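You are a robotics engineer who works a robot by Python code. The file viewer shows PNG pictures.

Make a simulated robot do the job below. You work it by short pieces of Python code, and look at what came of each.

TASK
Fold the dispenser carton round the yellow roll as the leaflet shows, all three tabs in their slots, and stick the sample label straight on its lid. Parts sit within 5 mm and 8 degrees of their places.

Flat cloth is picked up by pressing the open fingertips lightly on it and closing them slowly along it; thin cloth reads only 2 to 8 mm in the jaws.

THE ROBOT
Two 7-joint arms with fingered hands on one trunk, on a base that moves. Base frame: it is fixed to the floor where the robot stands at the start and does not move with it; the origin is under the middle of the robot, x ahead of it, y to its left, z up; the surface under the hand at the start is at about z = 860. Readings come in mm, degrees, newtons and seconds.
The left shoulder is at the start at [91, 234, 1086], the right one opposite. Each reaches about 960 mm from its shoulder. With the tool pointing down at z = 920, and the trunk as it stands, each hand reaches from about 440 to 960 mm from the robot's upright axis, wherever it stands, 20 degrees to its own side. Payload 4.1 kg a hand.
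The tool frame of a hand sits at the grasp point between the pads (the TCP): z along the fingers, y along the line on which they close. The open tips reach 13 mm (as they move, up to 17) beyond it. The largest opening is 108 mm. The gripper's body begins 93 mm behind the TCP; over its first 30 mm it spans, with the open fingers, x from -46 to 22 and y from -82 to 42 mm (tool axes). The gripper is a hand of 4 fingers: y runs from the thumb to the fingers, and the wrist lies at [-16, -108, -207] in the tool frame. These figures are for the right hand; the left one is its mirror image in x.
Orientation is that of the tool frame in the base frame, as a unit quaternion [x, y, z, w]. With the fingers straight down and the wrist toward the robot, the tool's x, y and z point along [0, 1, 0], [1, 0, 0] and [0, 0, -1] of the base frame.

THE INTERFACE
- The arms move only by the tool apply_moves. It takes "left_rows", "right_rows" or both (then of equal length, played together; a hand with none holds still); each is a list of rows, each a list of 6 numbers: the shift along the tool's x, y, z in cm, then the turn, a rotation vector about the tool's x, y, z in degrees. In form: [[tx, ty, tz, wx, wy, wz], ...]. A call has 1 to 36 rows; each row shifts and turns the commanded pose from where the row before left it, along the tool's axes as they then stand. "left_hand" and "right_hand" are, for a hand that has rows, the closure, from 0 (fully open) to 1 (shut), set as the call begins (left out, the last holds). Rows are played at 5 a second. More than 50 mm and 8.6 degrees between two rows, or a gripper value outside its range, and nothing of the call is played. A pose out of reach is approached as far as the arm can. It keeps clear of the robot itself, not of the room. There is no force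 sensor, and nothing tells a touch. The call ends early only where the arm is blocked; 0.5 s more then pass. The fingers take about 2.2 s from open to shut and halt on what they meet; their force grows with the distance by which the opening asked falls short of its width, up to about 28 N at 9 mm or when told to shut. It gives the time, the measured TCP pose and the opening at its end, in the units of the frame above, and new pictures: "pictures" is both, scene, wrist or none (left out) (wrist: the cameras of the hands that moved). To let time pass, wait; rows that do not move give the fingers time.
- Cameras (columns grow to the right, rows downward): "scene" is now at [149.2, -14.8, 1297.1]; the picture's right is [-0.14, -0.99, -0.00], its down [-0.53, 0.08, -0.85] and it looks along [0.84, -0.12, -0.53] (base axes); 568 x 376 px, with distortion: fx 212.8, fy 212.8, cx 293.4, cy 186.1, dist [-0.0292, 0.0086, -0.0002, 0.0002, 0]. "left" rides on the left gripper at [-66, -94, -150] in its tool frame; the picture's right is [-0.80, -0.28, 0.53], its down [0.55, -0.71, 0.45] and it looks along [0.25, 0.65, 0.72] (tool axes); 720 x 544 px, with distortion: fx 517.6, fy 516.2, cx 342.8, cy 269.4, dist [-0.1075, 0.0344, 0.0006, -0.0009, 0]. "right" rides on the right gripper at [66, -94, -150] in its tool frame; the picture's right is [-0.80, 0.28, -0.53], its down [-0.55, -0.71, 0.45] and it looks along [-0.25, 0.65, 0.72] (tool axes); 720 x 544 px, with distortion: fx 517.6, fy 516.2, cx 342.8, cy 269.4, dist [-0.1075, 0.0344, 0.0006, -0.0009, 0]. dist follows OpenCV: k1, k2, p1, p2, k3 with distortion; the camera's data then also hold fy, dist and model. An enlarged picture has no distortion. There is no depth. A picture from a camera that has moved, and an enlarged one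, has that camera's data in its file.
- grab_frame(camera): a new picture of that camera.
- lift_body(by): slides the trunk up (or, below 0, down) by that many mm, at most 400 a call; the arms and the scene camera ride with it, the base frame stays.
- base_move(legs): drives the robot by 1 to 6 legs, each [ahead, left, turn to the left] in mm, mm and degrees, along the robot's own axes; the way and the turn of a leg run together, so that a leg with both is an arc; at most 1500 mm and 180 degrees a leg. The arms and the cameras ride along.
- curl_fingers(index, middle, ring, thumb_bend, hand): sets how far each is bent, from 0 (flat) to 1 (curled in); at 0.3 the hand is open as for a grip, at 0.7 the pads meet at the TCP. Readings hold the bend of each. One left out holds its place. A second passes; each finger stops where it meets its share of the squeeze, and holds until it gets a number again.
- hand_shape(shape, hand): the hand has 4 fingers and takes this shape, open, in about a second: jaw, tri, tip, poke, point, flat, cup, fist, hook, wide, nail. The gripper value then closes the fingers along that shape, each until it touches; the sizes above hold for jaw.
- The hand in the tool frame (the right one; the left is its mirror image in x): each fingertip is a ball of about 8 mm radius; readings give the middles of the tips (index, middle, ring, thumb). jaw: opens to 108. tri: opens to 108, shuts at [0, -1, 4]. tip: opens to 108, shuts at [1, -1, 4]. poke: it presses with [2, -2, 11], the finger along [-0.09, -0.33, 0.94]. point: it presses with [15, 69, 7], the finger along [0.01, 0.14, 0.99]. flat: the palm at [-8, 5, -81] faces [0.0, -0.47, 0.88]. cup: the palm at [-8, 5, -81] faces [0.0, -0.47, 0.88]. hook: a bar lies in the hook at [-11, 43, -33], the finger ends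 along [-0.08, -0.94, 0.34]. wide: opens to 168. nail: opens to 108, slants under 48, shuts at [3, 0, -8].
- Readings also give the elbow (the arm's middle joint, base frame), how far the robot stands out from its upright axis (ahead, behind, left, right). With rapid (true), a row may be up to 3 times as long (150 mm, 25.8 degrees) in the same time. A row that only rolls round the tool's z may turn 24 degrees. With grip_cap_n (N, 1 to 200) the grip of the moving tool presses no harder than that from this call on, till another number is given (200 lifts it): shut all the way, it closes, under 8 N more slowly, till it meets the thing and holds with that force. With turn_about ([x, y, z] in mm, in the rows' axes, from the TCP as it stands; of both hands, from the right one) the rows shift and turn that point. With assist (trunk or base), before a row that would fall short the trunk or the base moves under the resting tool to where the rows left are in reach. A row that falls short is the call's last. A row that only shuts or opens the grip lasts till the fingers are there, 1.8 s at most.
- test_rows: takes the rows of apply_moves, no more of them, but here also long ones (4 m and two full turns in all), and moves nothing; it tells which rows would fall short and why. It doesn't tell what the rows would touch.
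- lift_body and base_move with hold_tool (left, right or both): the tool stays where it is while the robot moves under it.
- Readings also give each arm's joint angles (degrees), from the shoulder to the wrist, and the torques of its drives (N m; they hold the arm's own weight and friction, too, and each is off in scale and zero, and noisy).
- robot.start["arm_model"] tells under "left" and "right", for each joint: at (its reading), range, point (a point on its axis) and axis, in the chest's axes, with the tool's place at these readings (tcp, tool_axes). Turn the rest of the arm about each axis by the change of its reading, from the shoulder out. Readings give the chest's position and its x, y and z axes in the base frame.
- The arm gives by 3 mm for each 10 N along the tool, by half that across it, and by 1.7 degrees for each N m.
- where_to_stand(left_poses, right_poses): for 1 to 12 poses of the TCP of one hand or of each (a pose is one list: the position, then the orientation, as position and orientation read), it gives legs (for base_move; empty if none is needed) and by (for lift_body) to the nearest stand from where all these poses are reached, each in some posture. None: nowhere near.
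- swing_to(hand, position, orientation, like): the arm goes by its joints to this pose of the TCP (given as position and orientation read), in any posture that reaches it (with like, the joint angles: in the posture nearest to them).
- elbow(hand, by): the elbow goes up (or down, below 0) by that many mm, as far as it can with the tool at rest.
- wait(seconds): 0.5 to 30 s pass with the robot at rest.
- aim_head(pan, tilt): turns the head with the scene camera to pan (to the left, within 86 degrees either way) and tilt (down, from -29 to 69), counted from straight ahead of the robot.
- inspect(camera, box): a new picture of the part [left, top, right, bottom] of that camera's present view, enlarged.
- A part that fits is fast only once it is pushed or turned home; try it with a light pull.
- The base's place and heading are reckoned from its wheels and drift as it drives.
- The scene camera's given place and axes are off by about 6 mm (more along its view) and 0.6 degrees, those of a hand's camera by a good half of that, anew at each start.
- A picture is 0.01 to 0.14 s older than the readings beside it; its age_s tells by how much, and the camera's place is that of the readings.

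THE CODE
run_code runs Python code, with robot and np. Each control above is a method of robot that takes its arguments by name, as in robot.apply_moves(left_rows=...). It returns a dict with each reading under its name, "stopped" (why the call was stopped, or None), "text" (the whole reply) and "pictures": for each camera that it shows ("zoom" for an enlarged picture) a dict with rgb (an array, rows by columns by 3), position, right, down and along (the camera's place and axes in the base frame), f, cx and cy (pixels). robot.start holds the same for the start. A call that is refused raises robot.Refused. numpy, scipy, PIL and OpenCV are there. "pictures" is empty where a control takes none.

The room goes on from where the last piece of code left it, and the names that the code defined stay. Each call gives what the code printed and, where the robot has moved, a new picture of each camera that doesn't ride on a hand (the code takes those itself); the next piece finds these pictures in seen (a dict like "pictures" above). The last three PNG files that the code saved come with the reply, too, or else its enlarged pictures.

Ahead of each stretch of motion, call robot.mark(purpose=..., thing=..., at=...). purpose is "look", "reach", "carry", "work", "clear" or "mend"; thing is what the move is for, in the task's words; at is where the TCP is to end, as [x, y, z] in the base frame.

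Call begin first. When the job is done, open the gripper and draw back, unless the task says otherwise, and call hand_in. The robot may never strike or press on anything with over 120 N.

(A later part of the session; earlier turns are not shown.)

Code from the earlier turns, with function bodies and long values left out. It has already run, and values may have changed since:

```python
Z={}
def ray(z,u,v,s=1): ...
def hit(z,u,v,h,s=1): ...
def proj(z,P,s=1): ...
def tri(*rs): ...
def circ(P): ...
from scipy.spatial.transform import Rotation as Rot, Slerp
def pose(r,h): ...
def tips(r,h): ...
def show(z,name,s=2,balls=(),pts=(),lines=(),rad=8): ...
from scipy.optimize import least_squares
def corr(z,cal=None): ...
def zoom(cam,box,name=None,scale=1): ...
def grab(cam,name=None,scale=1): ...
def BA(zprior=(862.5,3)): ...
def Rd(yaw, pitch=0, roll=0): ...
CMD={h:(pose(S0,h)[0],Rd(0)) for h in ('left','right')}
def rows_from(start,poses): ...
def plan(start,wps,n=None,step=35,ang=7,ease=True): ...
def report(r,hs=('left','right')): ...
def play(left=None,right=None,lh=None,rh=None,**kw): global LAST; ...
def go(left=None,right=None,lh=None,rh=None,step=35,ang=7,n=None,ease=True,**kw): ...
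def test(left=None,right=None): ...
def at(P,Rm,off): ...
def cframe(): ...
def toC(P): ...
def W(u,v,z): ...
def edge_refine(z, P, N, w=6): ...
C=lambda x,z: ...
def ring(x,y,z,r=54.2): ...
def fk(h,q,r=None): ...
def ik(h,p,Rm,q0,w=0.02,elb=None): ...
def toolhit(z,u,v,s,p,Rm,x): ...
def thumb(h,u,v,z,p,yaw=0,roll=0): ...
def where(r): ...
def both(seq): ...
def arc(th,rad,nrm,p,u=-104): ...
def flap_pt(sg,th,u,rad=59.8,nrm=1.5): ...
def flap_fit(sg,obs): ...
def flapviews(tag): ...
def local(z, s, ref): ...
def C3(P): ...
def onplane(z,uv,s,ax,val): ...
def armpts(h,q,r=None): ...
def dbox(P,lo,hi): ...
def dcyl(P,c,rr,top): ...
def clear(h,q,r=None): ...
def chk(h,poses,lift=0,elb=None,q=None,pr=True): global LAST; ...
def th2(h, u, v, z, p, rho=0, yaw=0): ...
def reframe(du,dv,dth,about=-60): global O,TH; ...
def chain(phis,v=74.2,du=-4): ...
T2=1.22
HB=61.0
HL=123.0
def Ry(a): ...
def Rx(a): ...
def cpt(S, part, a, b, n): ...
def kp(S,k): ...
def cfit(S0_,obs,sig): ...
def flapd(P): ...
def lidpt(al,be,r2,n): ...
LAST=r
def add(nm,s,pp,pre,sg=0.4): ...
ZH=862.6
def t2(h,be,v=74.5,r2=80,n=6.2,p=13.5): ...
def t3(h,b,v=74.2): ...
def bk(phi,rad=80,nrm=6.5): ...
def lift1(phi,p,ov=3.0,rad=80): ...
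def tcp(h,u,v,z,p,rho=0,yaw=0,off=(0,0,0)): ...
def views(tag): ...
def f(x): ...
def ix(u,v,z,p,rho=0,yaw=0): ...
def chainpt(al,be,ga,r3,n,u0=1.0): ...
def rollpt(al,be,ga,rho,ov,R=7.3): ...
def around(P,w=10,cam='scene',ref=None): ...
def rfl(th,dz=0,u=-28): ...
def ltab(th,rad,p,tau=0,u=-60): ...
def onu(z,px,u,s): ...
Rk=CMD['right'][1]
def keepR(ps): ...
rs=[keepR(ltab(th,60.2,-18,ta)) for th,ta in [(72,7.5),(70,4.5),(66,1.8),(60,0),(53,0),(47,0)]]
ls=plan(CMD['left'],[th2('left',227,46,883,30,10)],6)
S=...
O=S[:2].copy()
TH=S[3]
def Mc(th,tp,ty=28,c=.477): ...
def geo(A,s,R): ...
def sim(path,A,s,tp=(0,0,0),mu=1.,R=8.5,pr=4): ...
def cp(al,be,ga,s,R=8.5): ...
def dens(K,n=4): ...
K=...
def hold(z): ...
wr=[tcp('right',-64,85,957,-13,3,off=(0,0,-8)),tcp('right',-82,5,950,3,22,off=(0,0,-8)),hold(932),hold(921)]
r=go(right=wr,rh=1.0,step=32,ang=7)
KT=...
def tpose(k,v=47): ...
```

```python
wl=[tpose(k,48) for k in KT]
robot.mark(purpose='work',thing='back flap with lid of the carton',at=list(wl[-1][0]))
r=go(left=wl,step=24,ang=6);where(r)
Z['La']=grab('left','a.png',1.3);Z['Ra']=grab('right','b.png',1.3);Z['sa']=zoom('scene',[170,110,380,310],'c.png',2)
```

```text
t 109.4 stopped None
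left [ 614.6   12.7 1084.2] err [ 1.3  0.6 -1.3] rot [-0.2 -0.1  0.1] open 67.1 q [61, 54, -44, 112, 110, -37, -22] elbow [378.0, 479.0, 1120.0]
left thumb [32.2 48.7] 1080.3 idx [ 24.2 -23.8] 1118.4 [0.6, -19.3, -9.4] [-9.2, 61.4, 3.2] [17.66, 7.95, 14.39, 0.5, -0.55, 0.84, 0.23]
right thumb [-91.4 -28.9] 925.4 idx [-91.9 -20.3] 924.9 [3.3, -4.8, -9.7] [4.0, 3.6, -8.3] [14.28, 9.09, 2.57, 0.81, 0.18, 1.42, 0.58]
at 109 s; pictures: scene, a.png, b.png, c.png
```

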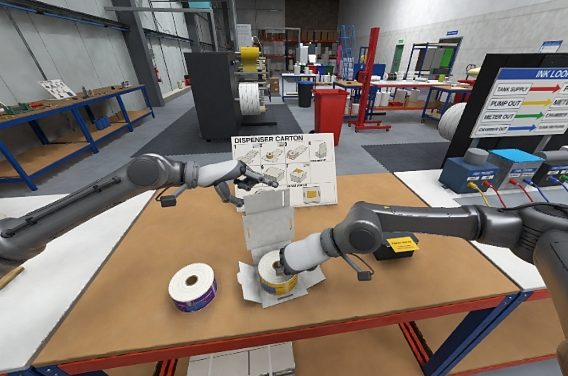

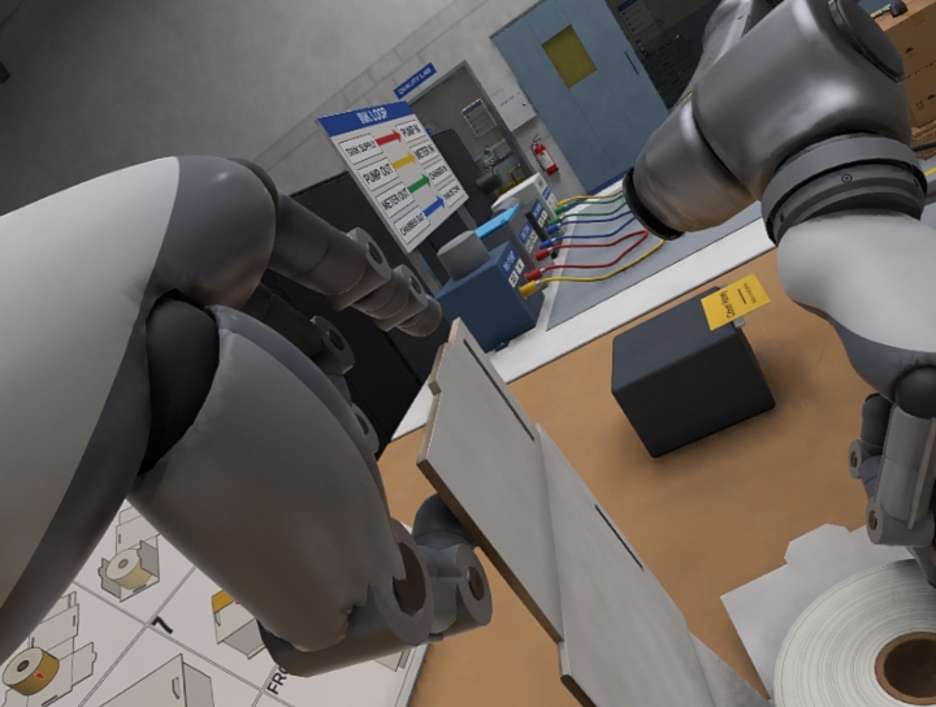

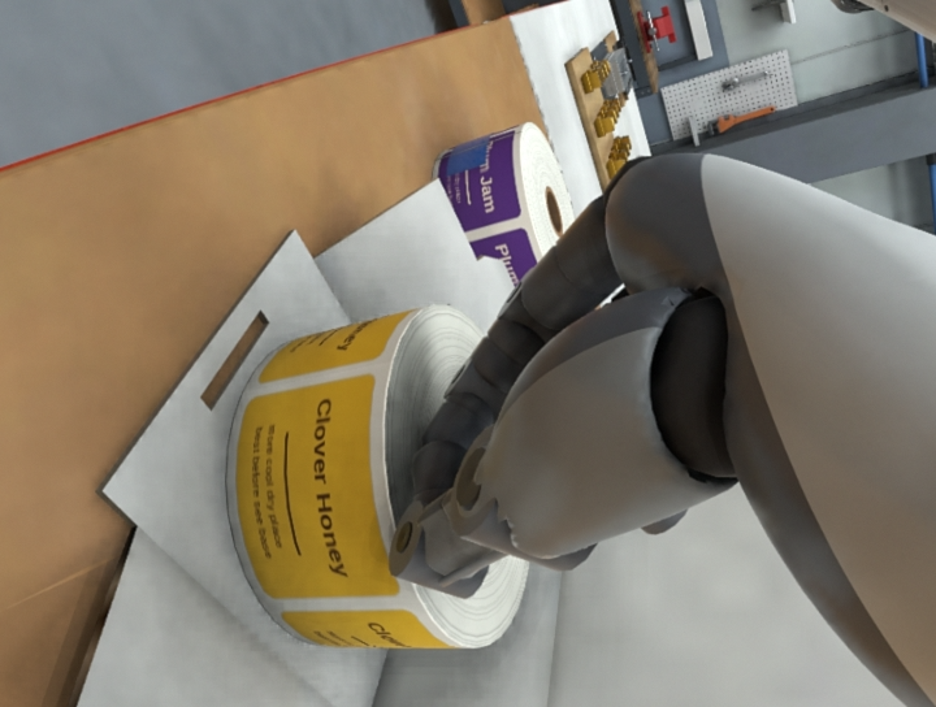

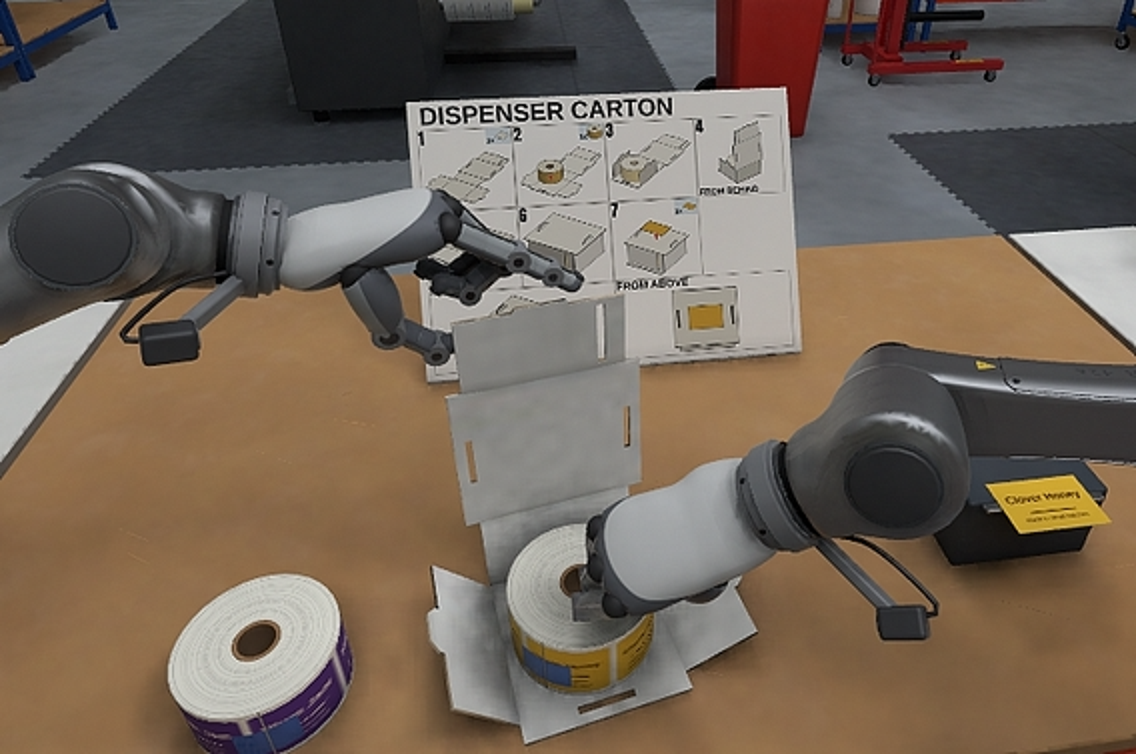

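```python
S=cfit([*O,ZH,TH,0,0,46,19,55,35,8],[(Z['sa'],2,dict(baseFL=(527,743),baseFR=(693,688),lidNR=(641,481),lidFR=(640,360),lidNL=(466,525),lidFL=(446,397),frFR=(623,296),frFL=(453,324))),
 (Z['Ra'],1.3,dict(baseFL=(294,231),baseFR=(104,492))),
 (Z['La'],1.3,dict(frFL=(427,459),frFR=(460,319),lidFR=(540,424),lidFL=(569,673)))],[2,2,.3,1,.1,.1,1,1,10,10,10])
for k in('frFL_o','lidFL_o'):P=kp(S,k);print(k,toC(P),P[2])
print(toC(S[:3]),S[3]-TH)
T=tips(LAST,'left');o=cpt(S,'front',0,0,-T2);n=cpt(S,'front',0,0,-T2-1)-o;e=cpt(S,'front',1,0,-T2)-o
print('thumb',(T[3]-o)@n,(T[3]-o)@e,'idx',(T[0]-o)@n,(T[0]-o)@e)
```

```text
x 587.8±0.5, y -20.9±0.6, z 862.4±0.3, yaw 10.1±0.1, tilt 0.0±0.1, roll 0.0±0.1, L 46.0±1.0, R 19.0±1.0, back 73.1±0.6, lid 14.6±0.8, front 1.1±0.5 cams [-0.2 -0.  -0.2  0.6  0.7 -0.3 -0.5 -0.8 -0.4]
   off scene baseFL [-1.4  0.2]
   off scene frFR [ 1.6 -1.1]
frFL_o [24.4 59.9] 1103.4359976096673
lidFL_o [23.2 70.9] 1044.1336492185912
[-0.5 -0.7] -0.024226371263132762
thumb 8.3175702649995 36.78086348871906 idx -0.438651723639032 74.6818720460047
at 109 s; pictures: none, as the robot has not moved
```

```python
def ipose(al,be,ga,s,v,p,rho,R=7.5,yaw=0): B=cp(al,be,ga,s,R);return ix(B[0],v,B[1],p,rho,yaw)
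wl=[tpose((81,20,2,160,36,-5),49),ipose(81,21,2,168,-12,34,-5,R=10.5),ipose(80,22,1,127,8,31,-4,R=8.5),ipose(79,24,0,100,11,30,-3),ipose(78,26,0,78,11,30,-2)]
chk('left',wl)
robot.mark(purpose='work',thing='back flap with lid of the carton',at=list(wl[-1][0]))
r=go(left=wl,step=18,ang=6);where(r)
Z['La']=grab('left','a.png',1.3);Z['Ra']=grab('right','b.png',1.3);Z['sa']=zoom('scene',[170,150,380,310],'c.png',2)
```

```text
left [ 570.    5. 1086.] [ 60.  57. -47. 121. 104. -33. -13.] 0.0 elb 1128 [(205, 'elbow', 'table'), (216, 'hand', 'purple')]
left [ 570.   18. 1058.] [ 58.  58. -47. 120. 105. -34. -16.] 0.0 elb 1119 [(192, 'hand', 'purple'), (196, 'cam', 'purple')]
left [ 576.   41. 1020.] [ 55.  58. -48. 118. 106. -36. -22.] 0.0 elb 1108 [(162, 'hand', 'purple'), (166, 'cam', 'purple')]
left [580.  45. 994.] [ 54.  58. -49. 117. 105. -36. -24.] 0.0 elb 1097 [(138, 'hand', 'purple'), (141, 'cam', 'purple')]
left [585.  46. 972.] [ 52.  57. -50. 116. 104. -35. -27.] 0.0 elb 1085 [(116, 'hand', 'purple'), (119, 'cam', 'purple')]
t 112.3 stopped None
left [585.2  47.1 971.4] err [-0.   1.4 -1. ] rot [-0.2 -0.2 -0.2] open 68.3 q [53, 57, -50, 116, 105, -34, -27] elbow [344.0, 505.0, 1089.0]
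left thumb [ 9.4 88.1] 969.8 idx [ 0.8 11.3] 1000.0 [0.6, -19.3, -9.4] [-9.2, 62.0, 3.4] [16.94, 9.39, 14.09, 3.32, -0.59, 1.03, 0.38]
right thumb [-91.5 -28.7] 925.4 idx [-92.  -20.2] 924.9 [3.3, -4.8, -9.7] [4.0, 3.6, -8.3] [14.44, 9.08, 2.22, 0.47, 0.25, 1.23, 0.62]
at 112 s; pictures: scene, a.png, b.png, c.png
```

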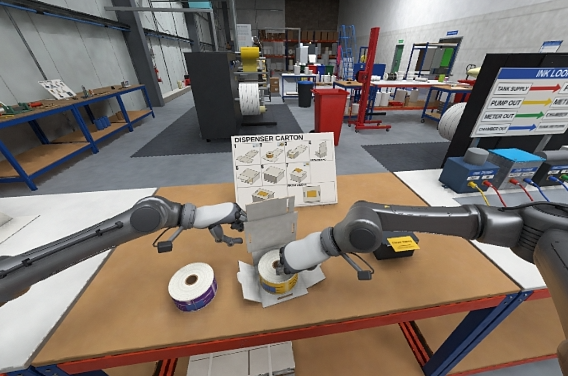

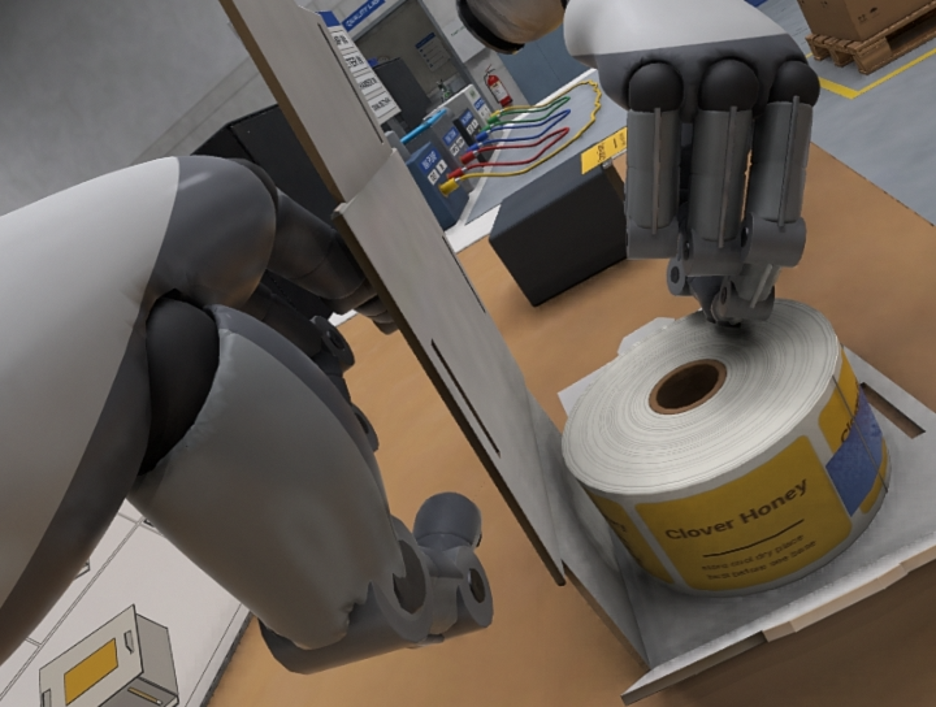

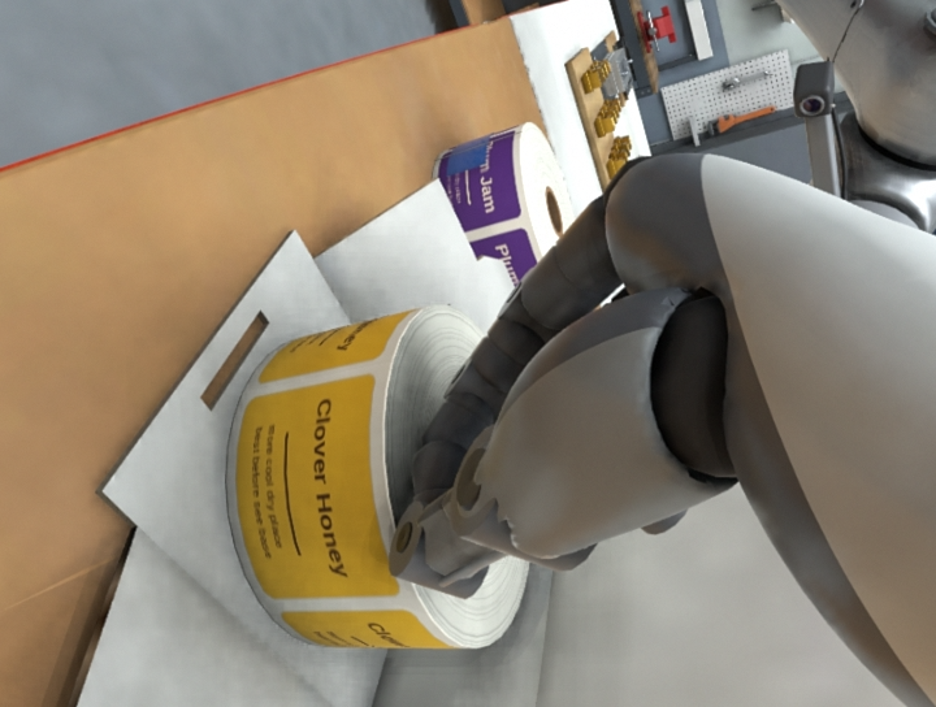

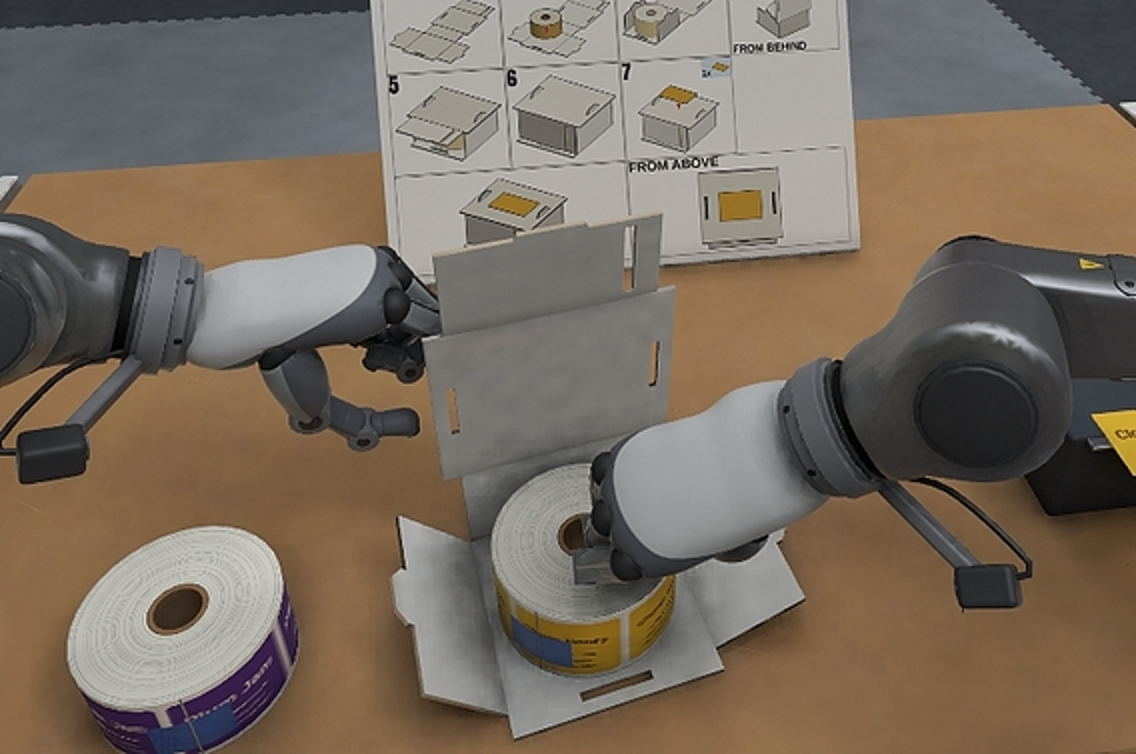

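```python
S=cfit([*O,ZH,TH,0,0,46,19,80,24,0],[(Z['sa'],2,dict(baseFL=(513,738),baseFR=(724,669),lidFR=(676,287),lidNL=(443,479),lidFL=(422,339),frFR=(663,215),frFL=(434,256))),
 (Z['Ra'],1.3,dict(baseFL=(294,231),baseFR=(104,492))),
 (Z['La'],1.3,dict(lidFR=(396,148),lidFL=(343,206),lidNL=(566,582),sl1=(433,340),sl4=(497,456),LsB=(627,697)))],[2,2,.3,1,.1,.1,1,1,10,10,10])
print(toC(S[:3]),S[3]-TH)
def onlid(S,P):
    o=cpt(S,'lid',0,0,-T2);n=cpt(S,'lid',0,0,-T2-1)-o;e=cpt(S,'lid',1,0,-T2)-o;return round((P-o)@n,1),round((P-o)@e,1)
print('idx',onlid(S,tips(LAST,'left')[0]))
```

```text
x 587.3±0.5, y -20.7±0.6, z 862.7±0.3, yaw 10.2±0.1, tilt 0.0±0.1, roll 0.1±0.1, L 45.0±0.4, R 19.0±1.0, back 87.0±0.4, lid 9.1±0.5, front 2.1±0.6 cams [-0.1  0.5  0.2  1.1  0.7 -0.4 -1.1 -2.   0.9]
[-1.  -0.4] 0.05007529819791756
idx (np.float64(5.6), np.float64(76.0))
at 112 s; pictures: none, as the robot has not moved
```

```python
O=np.array([587.6,-20.6])
wl=[ipose(88,16,0,75,10,30,-1,R=6.5),ipose(88,24,0,73,9,30,0,R=6.5),ipose(88,32,0,71,8,30,0,R=6.5)]
robot.mark(purpose='work',thing='lid of the carton',at=list(wl[-1][0]))
r=robot.curl_fingers(thumb_bend=0.2,hand='left');LAST=r;print(r['time_s'],r['left_bend'],r['left_fingertips'])
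r=go(left=wl,n=5);where(r);print(r['left_bend'],r['left_fingertips'])
Z['La']=grab('left','a.png',1.3);Z['Ra']=grab('right','b.png',1.3);Z['sa']=zoom('scene',[170,150,380,310],'c.png',2)
```

```text
113.6 [0.32, 0.93, 0.95, 0.33] [[-7.6, 56.6, 5.1], [9.5, -4.0, -51.0], [28.4, -7.4, -60.4], [7.0, -56.1, 3.3]]
t 115.2 stopped None
left [559.1  38.4 961.5] err [ 1.5  1.1 -0.1] rot [-0.4  0.  -0.3] open 117.9 q [51, 59, -53, 123, 95, -30, -20] elbow [332.0, 516.0, 1087.0]
left thumb [ -9.8 123.5] 927.6 idx [-25.6   7.3] 991.0 [8.2, -69.2, -1.3] [-8.3, 63.0, 2.8] [15.12, 8.94, 12.12, 2.08, -0.63, 0.2, 0.23]
right thumb [-91.  -28.4] 925.3 idx [-91.5 -19.9] 924.8 [3.3, -4.8, -9.7] [4.0, 3.6, -8.3] [15.22, 9.35, 1.88, 0.28, -0.02, 1.35, 0.55]
[0.3, 0.93, 0.95, 0.1] [[-8.3, 63.0, 2.8], [9.5, -4.0, -51.0], [28.4, -7.4, -60.4], [8.2, -69.2, -1.3]]
at 116 s; pictures: scene, a.png, b.png, c.png
```

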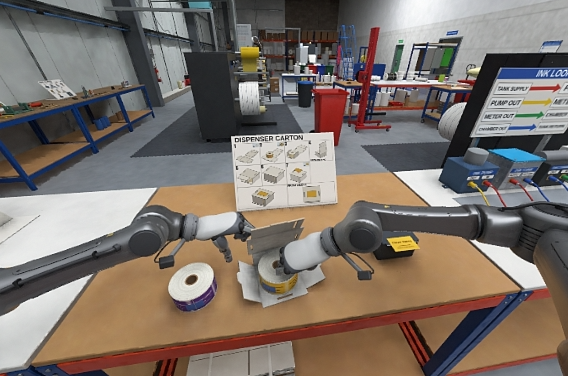

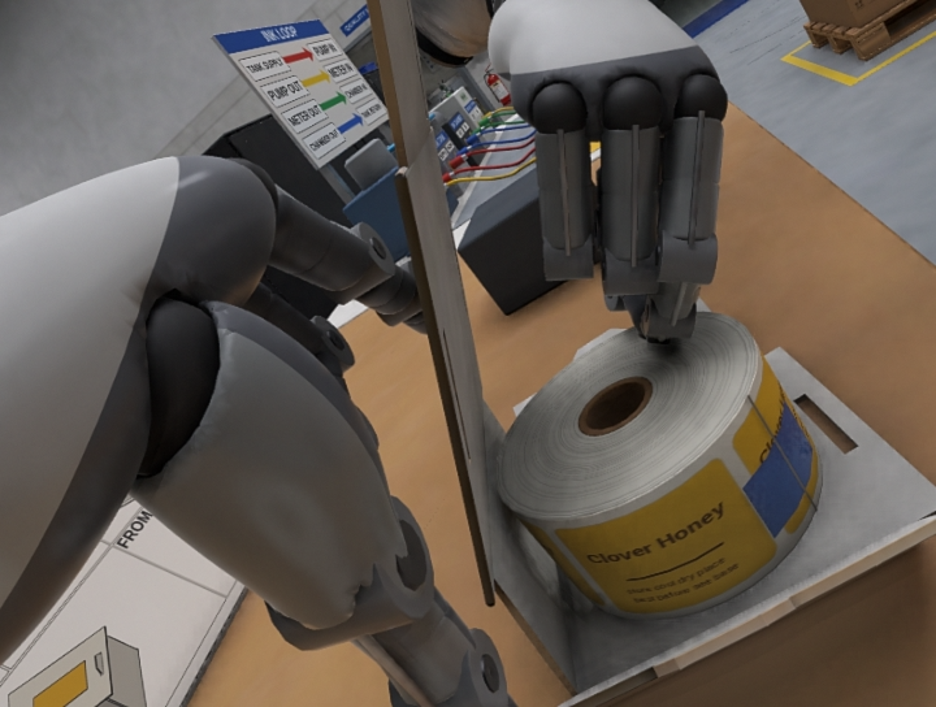

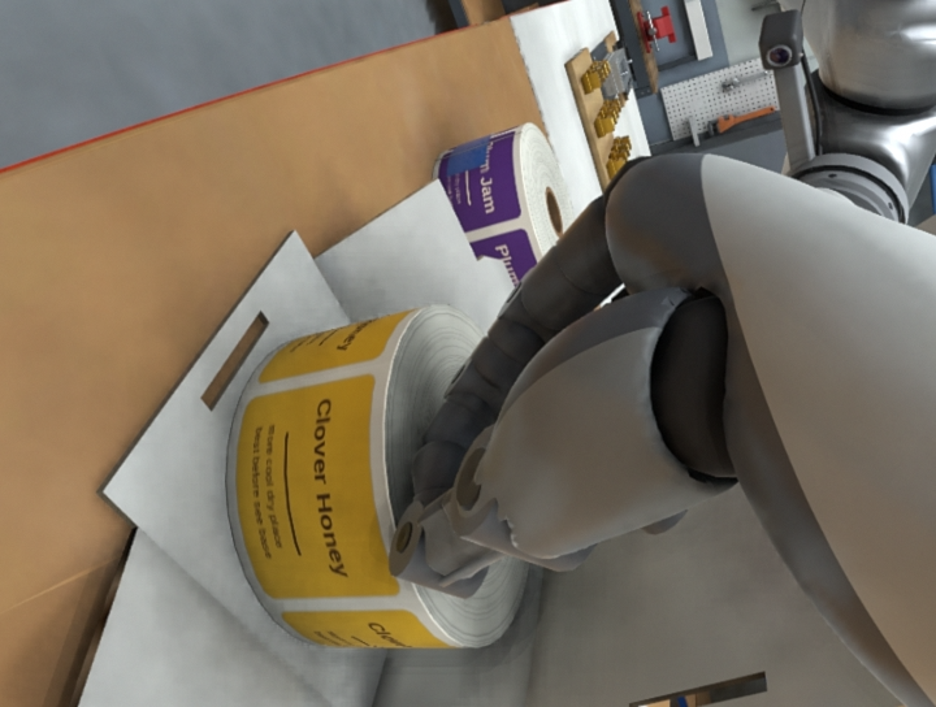

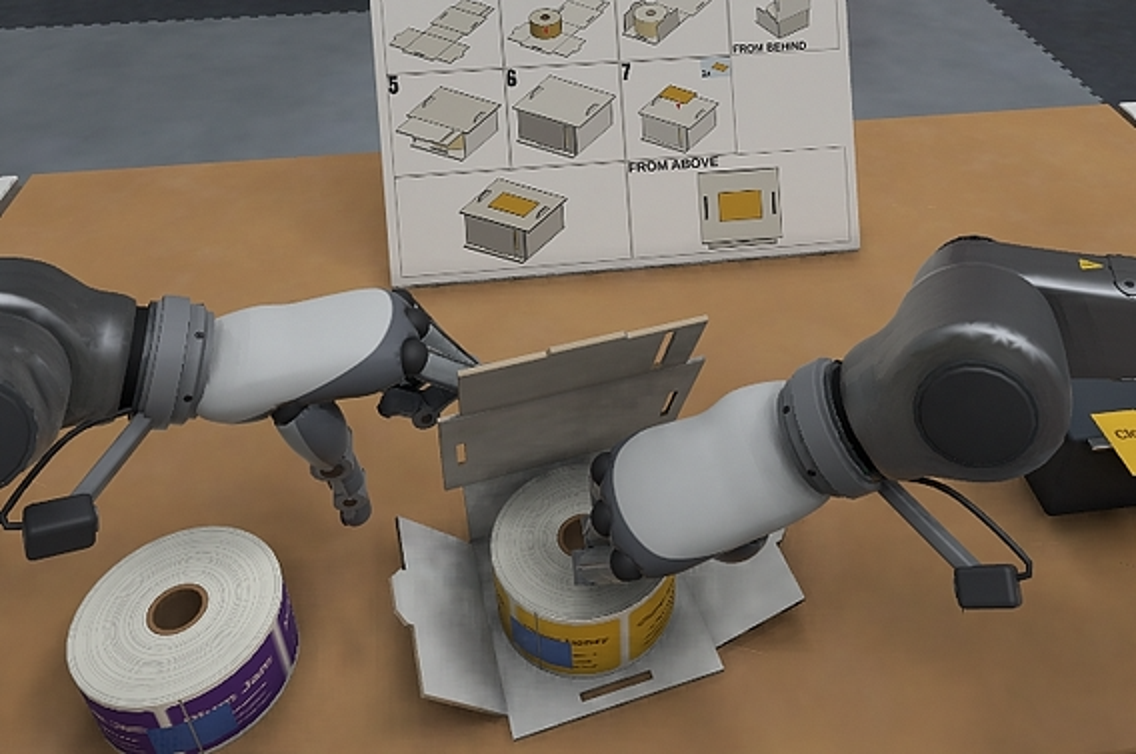

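```python
S=cfit([*O,ZH,TH,0,0,46,19,92,24,0],[(Z['sa'],2,dict(baseFL=(513,738),baseFR=(724,669),lidFR=(705,360),lidNL=(446,489),lidFL=(438,421),frFR=(707,319),frFL=(459,376))),
 (Z['Ra'],1.3,dict(baseFL=(294,231),baseFR=(104,492),sr1=(766,672),sr2=(768,690))),
 (Z['La'],1.3,dict(lidFL=(406,171),lidNL=(495,604),baseFR=(780,348)))],[2,2,.3,1,.1,.1,1,1,10,10,10])
print(toC(S[:3]),S[3]-TH,'idx',onlid(S,tips(LAST,'left')[0]))
def rt(th,rad,p,u=-22,nrm=-10.5): a=arc(th,rad,nrm,p,u);return th2('right',*a)
wr=[hold(938),tcp('right',-92,-85,940,8,24,off=(0,0,-8)),tcp('right',-60,-130,920,8,10,off=(0,0,-8)),th2('right',-24,138,885,10),th2('right',-22,132,871.5,10),rt(19,50,10),rt(35,50,10),rt(55,48,16),rt(75,46,22),rt(90,44,24)]
chk('right',wr)
```

```text
x 587.8±0.5, y -20.4±0.5, z 862.5±0.3, yaw 10.1±0.1, tilt 0.2±0.1, roll -0.0±0.1, L 46.0±1.0, R 19.0±1.0, back 94.9±0.4, lid 20.9±0.5, front 0.9±0.5 cams [ 0.1 -0.3  0.   0.5  0.5 -0.2 -0.5 -0.2 -0.6]
   off left baseFR [ 0.1 -1. ]
[0.3 0.2] -0.09456349416280929 idx (np.float64(10.2), np.float64(69.8))
right [508. -56. 931.] [ 61.  63. -69. 116. -88.  31. 125.] 0.0 elb 1139 [(95, 'hand', 'roll'), (105, 'hand', 'flap')]
right [ 515. -119.  933.] [ 54.  69. -63. 113. -71.  38. 108.] 0.0 elb 1133 [(97, 'housing', 'disp'), (102, 'housing', 'label')]
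right [ 552. -158.  912.] [ 55.  64. -63.  96. -59.  54. 101.] 0.0 elb 1119 [(70, 'housing', 'disp'), (75, 'housing', 'label')]
right [ 584. -141.  879.] [ 57.  55. -66.  81. -54.  63.  99.] 0.0 elb 1092 [(38, 'housing', 'disp'), (45, 'forearm', 'disp')]
right [ 585. -135.  866.] [ 57.  53. -66.  80. -55.  62.  99.] 0.0 elb 1084 [(30, 'housing', 'disp'), (33, 'forearm', 'disp')]
right [ 581. -115.  864.] [ 57.  52. -67.  80. -56.  60. 101.] 0.0 elb 1082 [(37, 'forearm', 'disp'), (39, 'housing', 'disp')]
right [ 581. -111.  878.] [ 58.  52. -67.  82. -56.  60. 102.] 0.0 elb 1089 [(51, 'forearm', 'disp'), (52, 'housing', 'disp')]
right [ 579. -100.  893.] [ 56.  52. -64.  82. -51.  61. 100.] 0.0 elb 1077 [(44, 'forearm', 'disp'), (48, 'housing', 'disp')]
right [576. -86. 904.] [ 54.  50. -61.  81. -48.  61.  97.] 0.0 elb 1062 [(33, 'forearm', 'disp'), (38, 'forearm', 'label')]
right [574. -74. 907.] [ 53.  49. -60.  82. -47.  60.  97.] 0.0 elb 1055 [(30, 'forearm', 'disp'), (34, 'forearm', 'label')]
at 116 s; pictures: none, as the robot has not moved
```

```python
robot.mark(purpose='work',thing='lid of the carton',at=list(ipose(88,70,0,64,7,29,0)[0]))
r=play(left=[ipose(95,25,0,69,8,30,0,R=9),ipose(95,28,0,68,8,30,0,R=8)],right=[hold(921),hold(921)]+[tcp('right',-89,-23,929,8,30,off=(0,0,-8)),tcp('right',-95,-35,938,8,30,off=(0,0,-8))])
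rs=plan(CMD['right'],[tcp('right',-98,-90,940,8,26,off=(0,0,-8)),tcp('right',-72,-140,928,8,12,off=(0,0,-8)),th2('right',-26,152,905,10)],11)
ls=[CMD['left']]*4+plan(CMD['left'],[ipose(94,38,0,67,8,30,0),ipose(92,50,0,66,7.5,30,0),ipose(89.5,61,0,65,7,29.5,0),ipose(88,70,0,64,7,29,0)],7)
r=play(left=ls,right=rs,rh=0.78);where(r);print(r['left_fingertips'],r['right_fingertips']);views('a')
```

```text
t 117.6 stopped None
left [550.4  35.7 957.9] err [ 0.6 -0.2 -0.2] rot [-0.3  0.1 -0.1] open 117.8 q [50, 59, -54, 124, 92, -29, -19] elbow [331.0, 516.0, 1081.0]
right [504.7 -71.3 930.4] err [ 1.  -1.  -0.7] rot [-0.  -0.1 -0.1] open 0.0 q [60, 66, -69, 118, -87, 30, 123] elbow [334.0, -532.0, 1148.0]
t 120.6 stopped None
left [532.1  33.4 928.5] err [ 1.2  1.5 -0.7] rot [-0.2  0.1 -0. ] open 112.8 q [47, 58, -56, 127, 84, -27, -15] elbow [322.0, 518.0, 1068.0]
right [ 585.2 -155.5  897.9] err [ 0.8 -0.5 -1.6] rot [-0.1 -0.1 -0.1] open 23.7 q [59, 58, -68, 83, -51, 62, 98] elbow [361.0, -496.0, 1116.0]
left thumb [-37.1 124.1] 896.9 idx [-51.1   9.9] 951.8 [8.0, -68.8, -2.2] [-6.0, 57.7, 5.5] [15.86, 9.58, 12.72, 2.57, -0.83, 0.98, 0.21]
right thumb [ -26.5 -154.3] 902.8 idx [ -28.6 -114.2] 908.1 [0.3, -20.7, -8.7] [2.4, 19.7, -6.8] [23.6, 11.87, 8.08, 1.39, 1.42, 0.02, 0.49]
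[[-6.0, 57.7, 5.5], [9.5, -4.0, -51.0], [28.4, -7.4, -60.4], [8.0, -68.8, -2.2]] [[2.4, 19.7, -6.8], [-8.9, -3.5, -50.7], [-26.4, -7.3, -59.5], [0.3, -20.7, -8.7]]
at 121 s; pictures: scene, a.png, b.png, c.png
```

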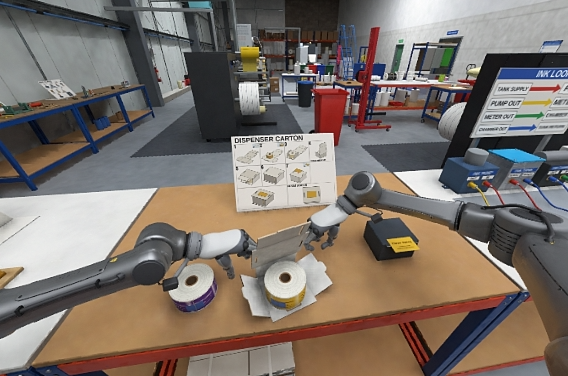

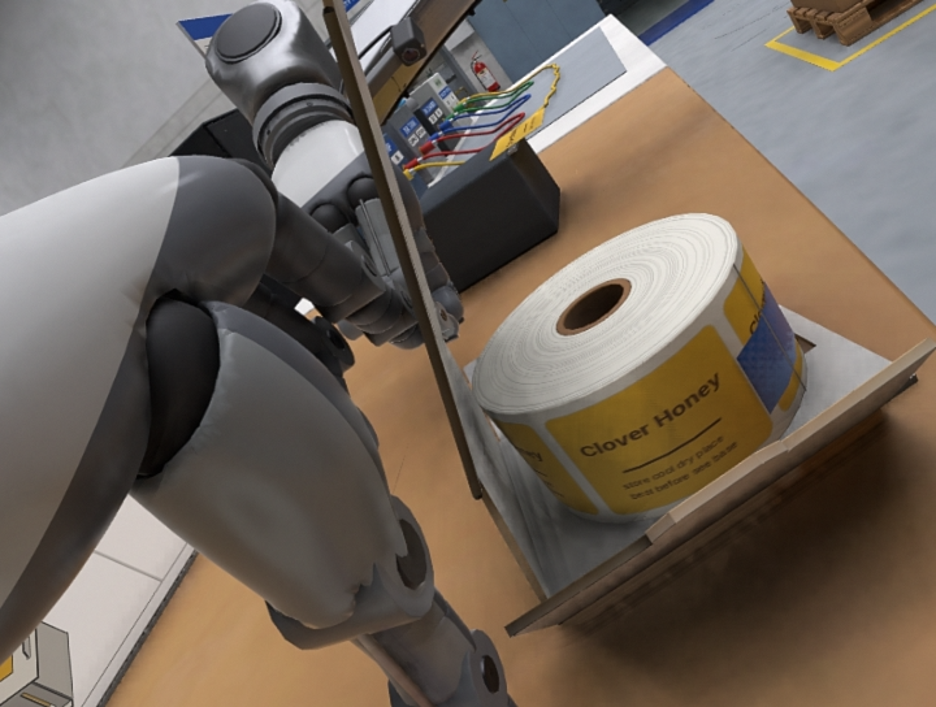

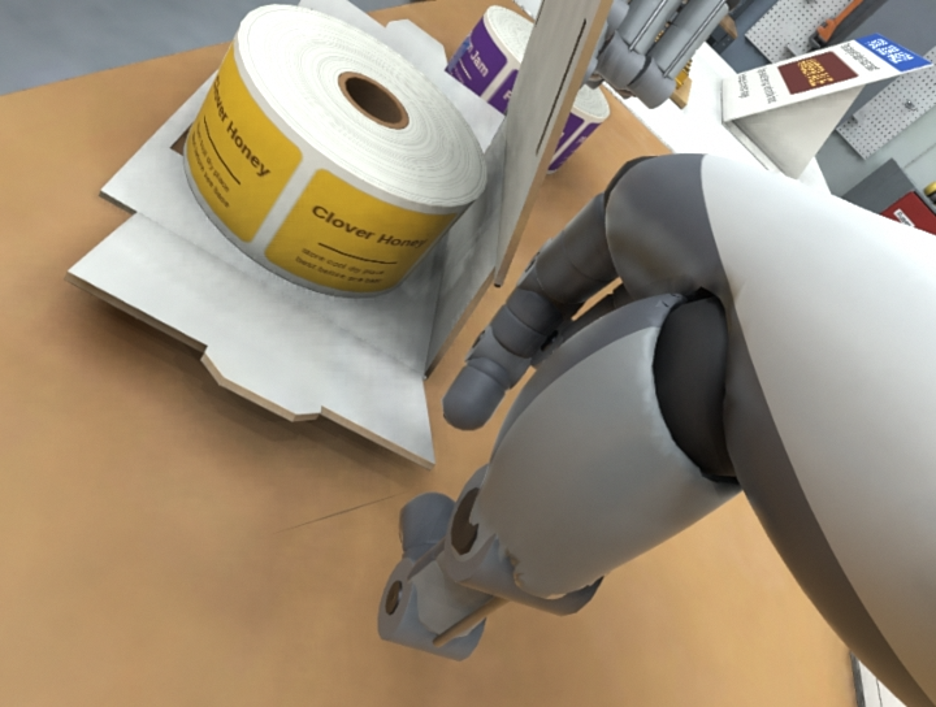

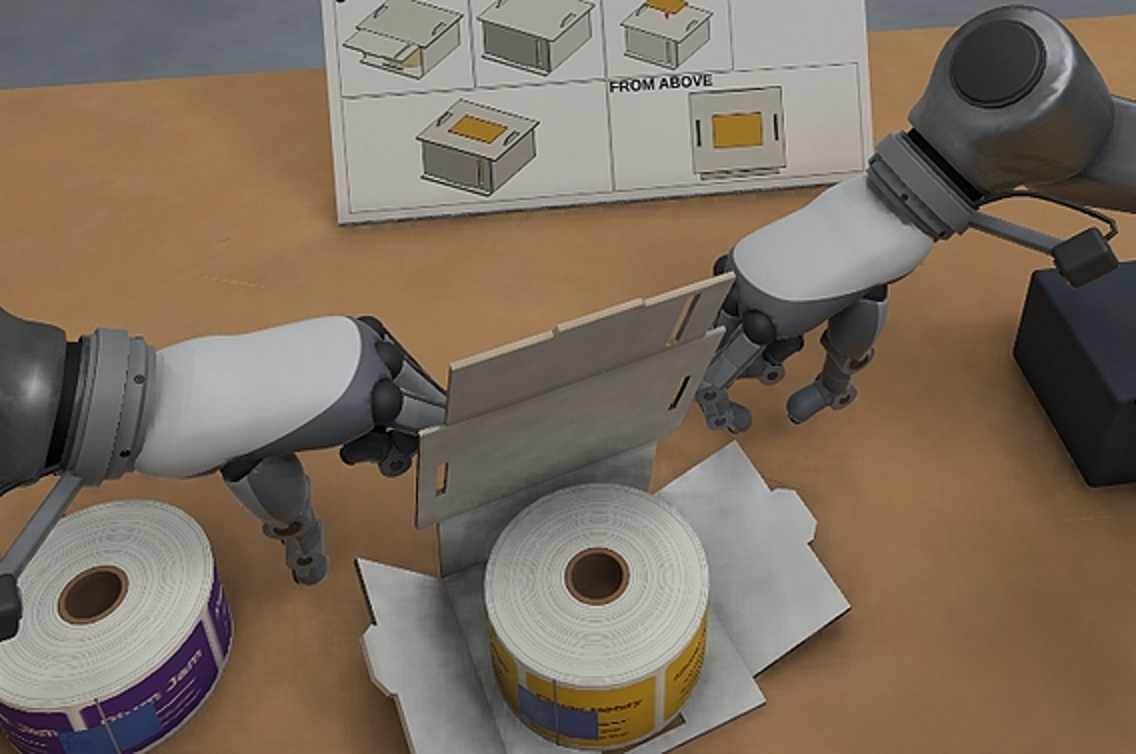

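```python
Z['sa']=zoom('scene',[205,190,355,330],'c.png',2)
```

```text
at 121 s; pictures: c.png
```

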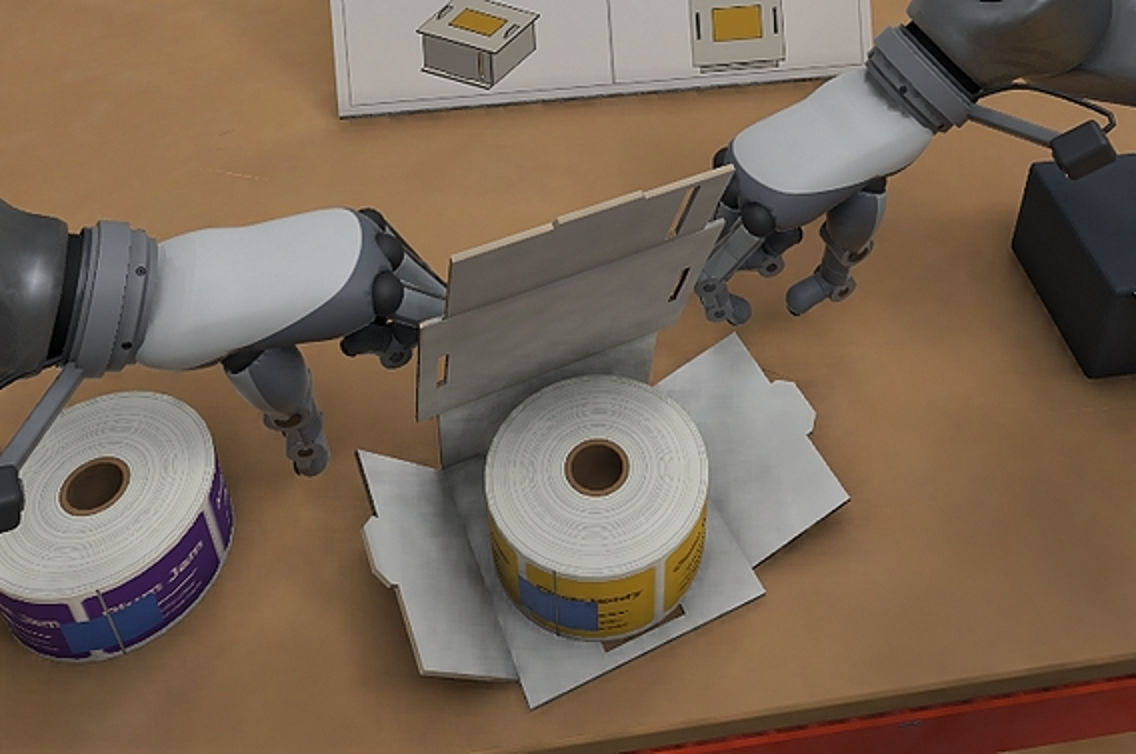

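```python
S=cfit([555,-30,ZH,18,0,0,46,19,100,10,0],[(Z['sa'],2,dict(baseFL=(531,709),baseFR=(765,592),RsF=(851,499),RsB=(735,333),LsB=(358,450),lidNL=(418,421),lidNR=(677,326),lidFL=(421,326),lidFR=(724,221),frFR=(734,168),frFL=(453,262))),
 (Z['Ra'],1.3,dict(baseFR=(100,191),RsF=(68,271),RsB=(433,463),sr1=(584,20),lidNR=(496,285))),
 (Z['La'],1.3,dict(lidNL=(481,497),LsB=(506,627)))],[20,20,5,10,8,8,5,5,15,15,5])
print(toC(S[:3]),S[3]-TH,'idx',onlid(S,tips(LAST,'left')[0]))
for k in('baseFL','baseFR','baseBL','baseBR','LsF','RsF'):print(k,kp(S,k))
P,e=tri(ray(corr(Z['sa']),597,467,2),ray(corr(Z['Ra']),373,100,1.3),ray(corr(Z['La']),594,307,1.3));print(P,e)
Rb=Rot.from_euler('ZYX',[S[3],-S[4],S[5]],degrees=True).as_matrix();print('core in carton',Rb.T@(P-S[:3]))
```

```text
x 555.0±0.5, y -25.7±0.7, z 862.2±0.5, yaw 16.8±0.1, tilt 0.1±0.2, roll -0.0±0.1, L 45.9±0.3, R 19.9±0.4, back 99.1±0.3, lid 11.8±0.4, front 2.0±0.5 cams [-0.2 -0.8 -0.3  0.2  1.6 -0.3  0.  -0.4  0.6]
   off scene lidNR [-1.1 -0.7]
   off right lidNR [-0.9  0.5]
[-33.    0.7] 6.6359177802049025 idx (np.float64(2.7), np.float64(30.0))
baseFL [410.8  -5.6 863.1]
baseFR [ 446.1 -122.4  863.2]
baseBL [537.4  32.7 863.4]
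baseBR [572.7 -84.1 863.5]
LsF [411.8  37.3 905.6]
RsF [ 475.  -171.8  883.5]
[488.4 -45.9 917.5] [0.3, 0.4, 0.2]
core in carton [-69.5  -0.1  55.5]
at 121 s; pictures: none, as the robot has not moved
```

```python
O=np.array([555.0,-25.7]);TH=16.8
where(LAST)
def fist(u,v,z,p=10,rho=50,yaw=0): return tcp('right',u,v,z,p,rho,yaw,off=(3,0,-8))
for yaw in (0,-12):
  wr=[fist(-50,-150,930,9,10,yaw),fist(-125,-125,925,9,32,yaw),fist(-150,-45,900,10,48,yaw),fist(-142,-6,892,10,50,yaw),fist(-124,-4,892,10,50,yaw)]
  chk('right',wr)
test(right=wr)
chk('left',[ipose(90,14,0,30,4,29,-3),ipose(94,14,0,95,4,29,-18),ipose(95,35,0,92,4,29,-15),ipose(95,60,0,88,4,29,-5),ipose(90,75,0,70,4,29,0),ipose(90,90,0,70,4,29,0)])
```

```text
left thumb [ 10.2 123. ] 896.9 idx [-16.9  11.2] 951.8 [8.0, -68.8, -2.2] [-6.0, 57.7, 5.5] [15.86, 9.58, 12.72, 2.57, -0.83, 0.98, 0.21]
right thumb [ -11.4 -154.7] 902.8 idx [  -8.9 -114.6] 908.1 [0.3, -20.7, -8.7] [2.4, 19.7, -6.8] [23.6, 11.87, 8.08, 1.39, 1.42, 0.02, 0.49]
right [ 554. -182.  923.] [ 56.  66. -64.  93. -52.  61.  90.] 0.0 elb 1129 [(75, 'housing', 'disp'), (79, 'housing', 'label')]
right [ 477. -179.  920.] [ 37.  78. -55. 118. -59.  36.  79.] 0.0 elb 1129 [(63, 'housing', 'label'), (75, 'housing', 'disp')]
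right [ 431. -109.  897.] [ 32.  73. -58. 128. -85.  17.  88.] 0.0 elb 1086 [(75, 'cam', 'table'), (83, 'housing', 'table')]
right [428. -69. 889.] [  29.   64.  -52.  129. -106.   24.  106.] 0.0 elb 1034 [(69, 'cam', 'table'), (75, 'hand', 'table')]
right [444. -62. 889.] [  31.   62.  -52.  127. -104.   25.  105.] 0.0 elb 1030 [(57, 'cam', 'table'), (72, 'hand', 'table')]
right [ 554. -182.  923.] [ 53.  69. -63.  98. -53.  50.  99.] 0.0 elb 1132 [(70, 'housing', 'disp'), (70, 'housing', 'label')]
right [ 478. -179.  920.] [ 30.  79. -51. 120. -58.  27.  83.] 0.0 elb 1120 [(61, 'housing', 'label'), (77, 'housing', 'disp')]
right [ 432. -109.  897.] [ 29.  74. -64. 129. -76.   3.  82.] 0.0 elb 1084 [(58, 'housing', 'table'), (76, 'hand', 'table')]
right [428. -70. 889.] [ 46.  70. -90. 131. -61. -15.  65.] 0.0 elb 1100 [(49, 'housing', 'table'), (65, 'forearm', 'table')]
right [445. -63. 889.] [ 48.  68. -89. 129. -60. -14.  65.] 0.0 elb 1098 [(42, 'housing', 'table'), (58, 'forearm', 'table')]
every row is in reach
right fingertips at the last pose, as now bent (base frame): [[433.0, -47.0, 897.0], [416.0, -86.0, 925.0], [423.0, -94.0, 943.0], [444.0, -84.0, 889.0]]
left [545.  33. 928.] [ 44.  56. -54. 126.  73. -29.  -2.] 0.0 elb 1043 [(70, 'hand', 'purple'), (81, 'cam', 'purple')]
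left [513.  23. 989.] [ 48.  58. -49. 129.  88. -33.   7.] 0.0 elb 1073 [(116, 'hand', 'purple'), (137, 'housing', 'purple')]
left [483.  14. 972.] [ 43.  56. -50. 135.  74. -34.  13.] 0.0 elb 1044 [(103, 'hand', 'purple'), (129, 'housing', 'purple')]
left [465.   9. 941.] [ 36.  52. -50. 138.  55. -37.  14.] 0.0 elb 998 [(83, 'hand', 'purple'), (108, 'elbow', 'table')]
left [482.  14. 924.] [ 35.  52. -52. 136.  52. -36.   9.] 0.0 elb 993 [(69, 'hand', 'purple'), (93, 'housing', 'purple')]
left [478.  13. 906.] [ 33.  51. -53. 135.  51. -35.   8.] 0.0 elb 982 [(51, 'hand', 'purple'), (77, 'housing', 'purple')]
at 121 s; pictures: scene
```

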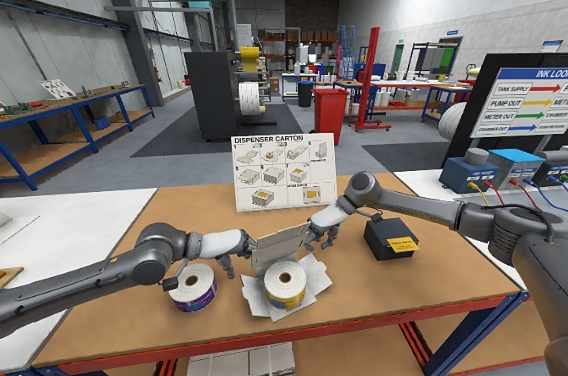

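```python
wr=[fist(-50,-150,930,9,10),fist(-122,-120,925,9,32),fist(-148,-45,900,10,46),fist(-141,-6,892,10,48)]
robot.mark(purpose='mend',thing='yellow roll, back to the centre of the base',at=list(fist(-124,-4,892,10,48)[0]))
rs=plan(CMD['right'],wr,None,32,7)
e_u=W(1,0,0)-W(0,0,0);l0=CMD['left'];n=len(rs)
ls=[(l0[0]+e_u*10*np.clip((i-(n-5))/4,0,1),l0[1]) for i in range(n)]
r=play(left=ls,right=rs,rh=1.0);where(r)
def views(tag,box=[205,190,355,330]):
    Z['L'+tag]=grab('left','a.png',1.3);Z['R'+tag]=grab('right','b.png',1.3);Z['s'+tag]=zoom('scene',box,'c.png',2)
views('a')
```

```text
t 123.6 stopped None
left [541.4  35.3 929.5] err [1.  0.5 0.3] rot [-0.1  0.1  0. ] open 121.0 q [48, 58, -56, 125, 88, -28, -18] elbow [327.0, 516.0, 1072.0]
right [428.1 -68.8 888.6] err [-0.5  0.1 -0.4] rot [-0.  -0.1  0.1] open 0.1 q [39, 68, -62, 130, -109, 19, 115] elbow [267.0, -560.0, 1075.0]
left thumb [ 19.3 121.9] 897.4 idx [-13.7   5.8] 959.3 [7.7, -68.8, -1.5] [-11.7, 65.4, 2.3] [16.05, 9.1, 13.89, 2.36, -0.76, 1.0, 0.39]
right thumb [-142.2  -11.1] 892.0 idx [-142.1   -0.2] 890.1 [3.0, -5.0, -9.4] [4.4, 5.5, -6.2] [15.69, 10.7, 7.01, 3.33, 1.16, -0.98, 0.4]
at 124 s; pictures: scene, a.png, b.png, c.png
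```

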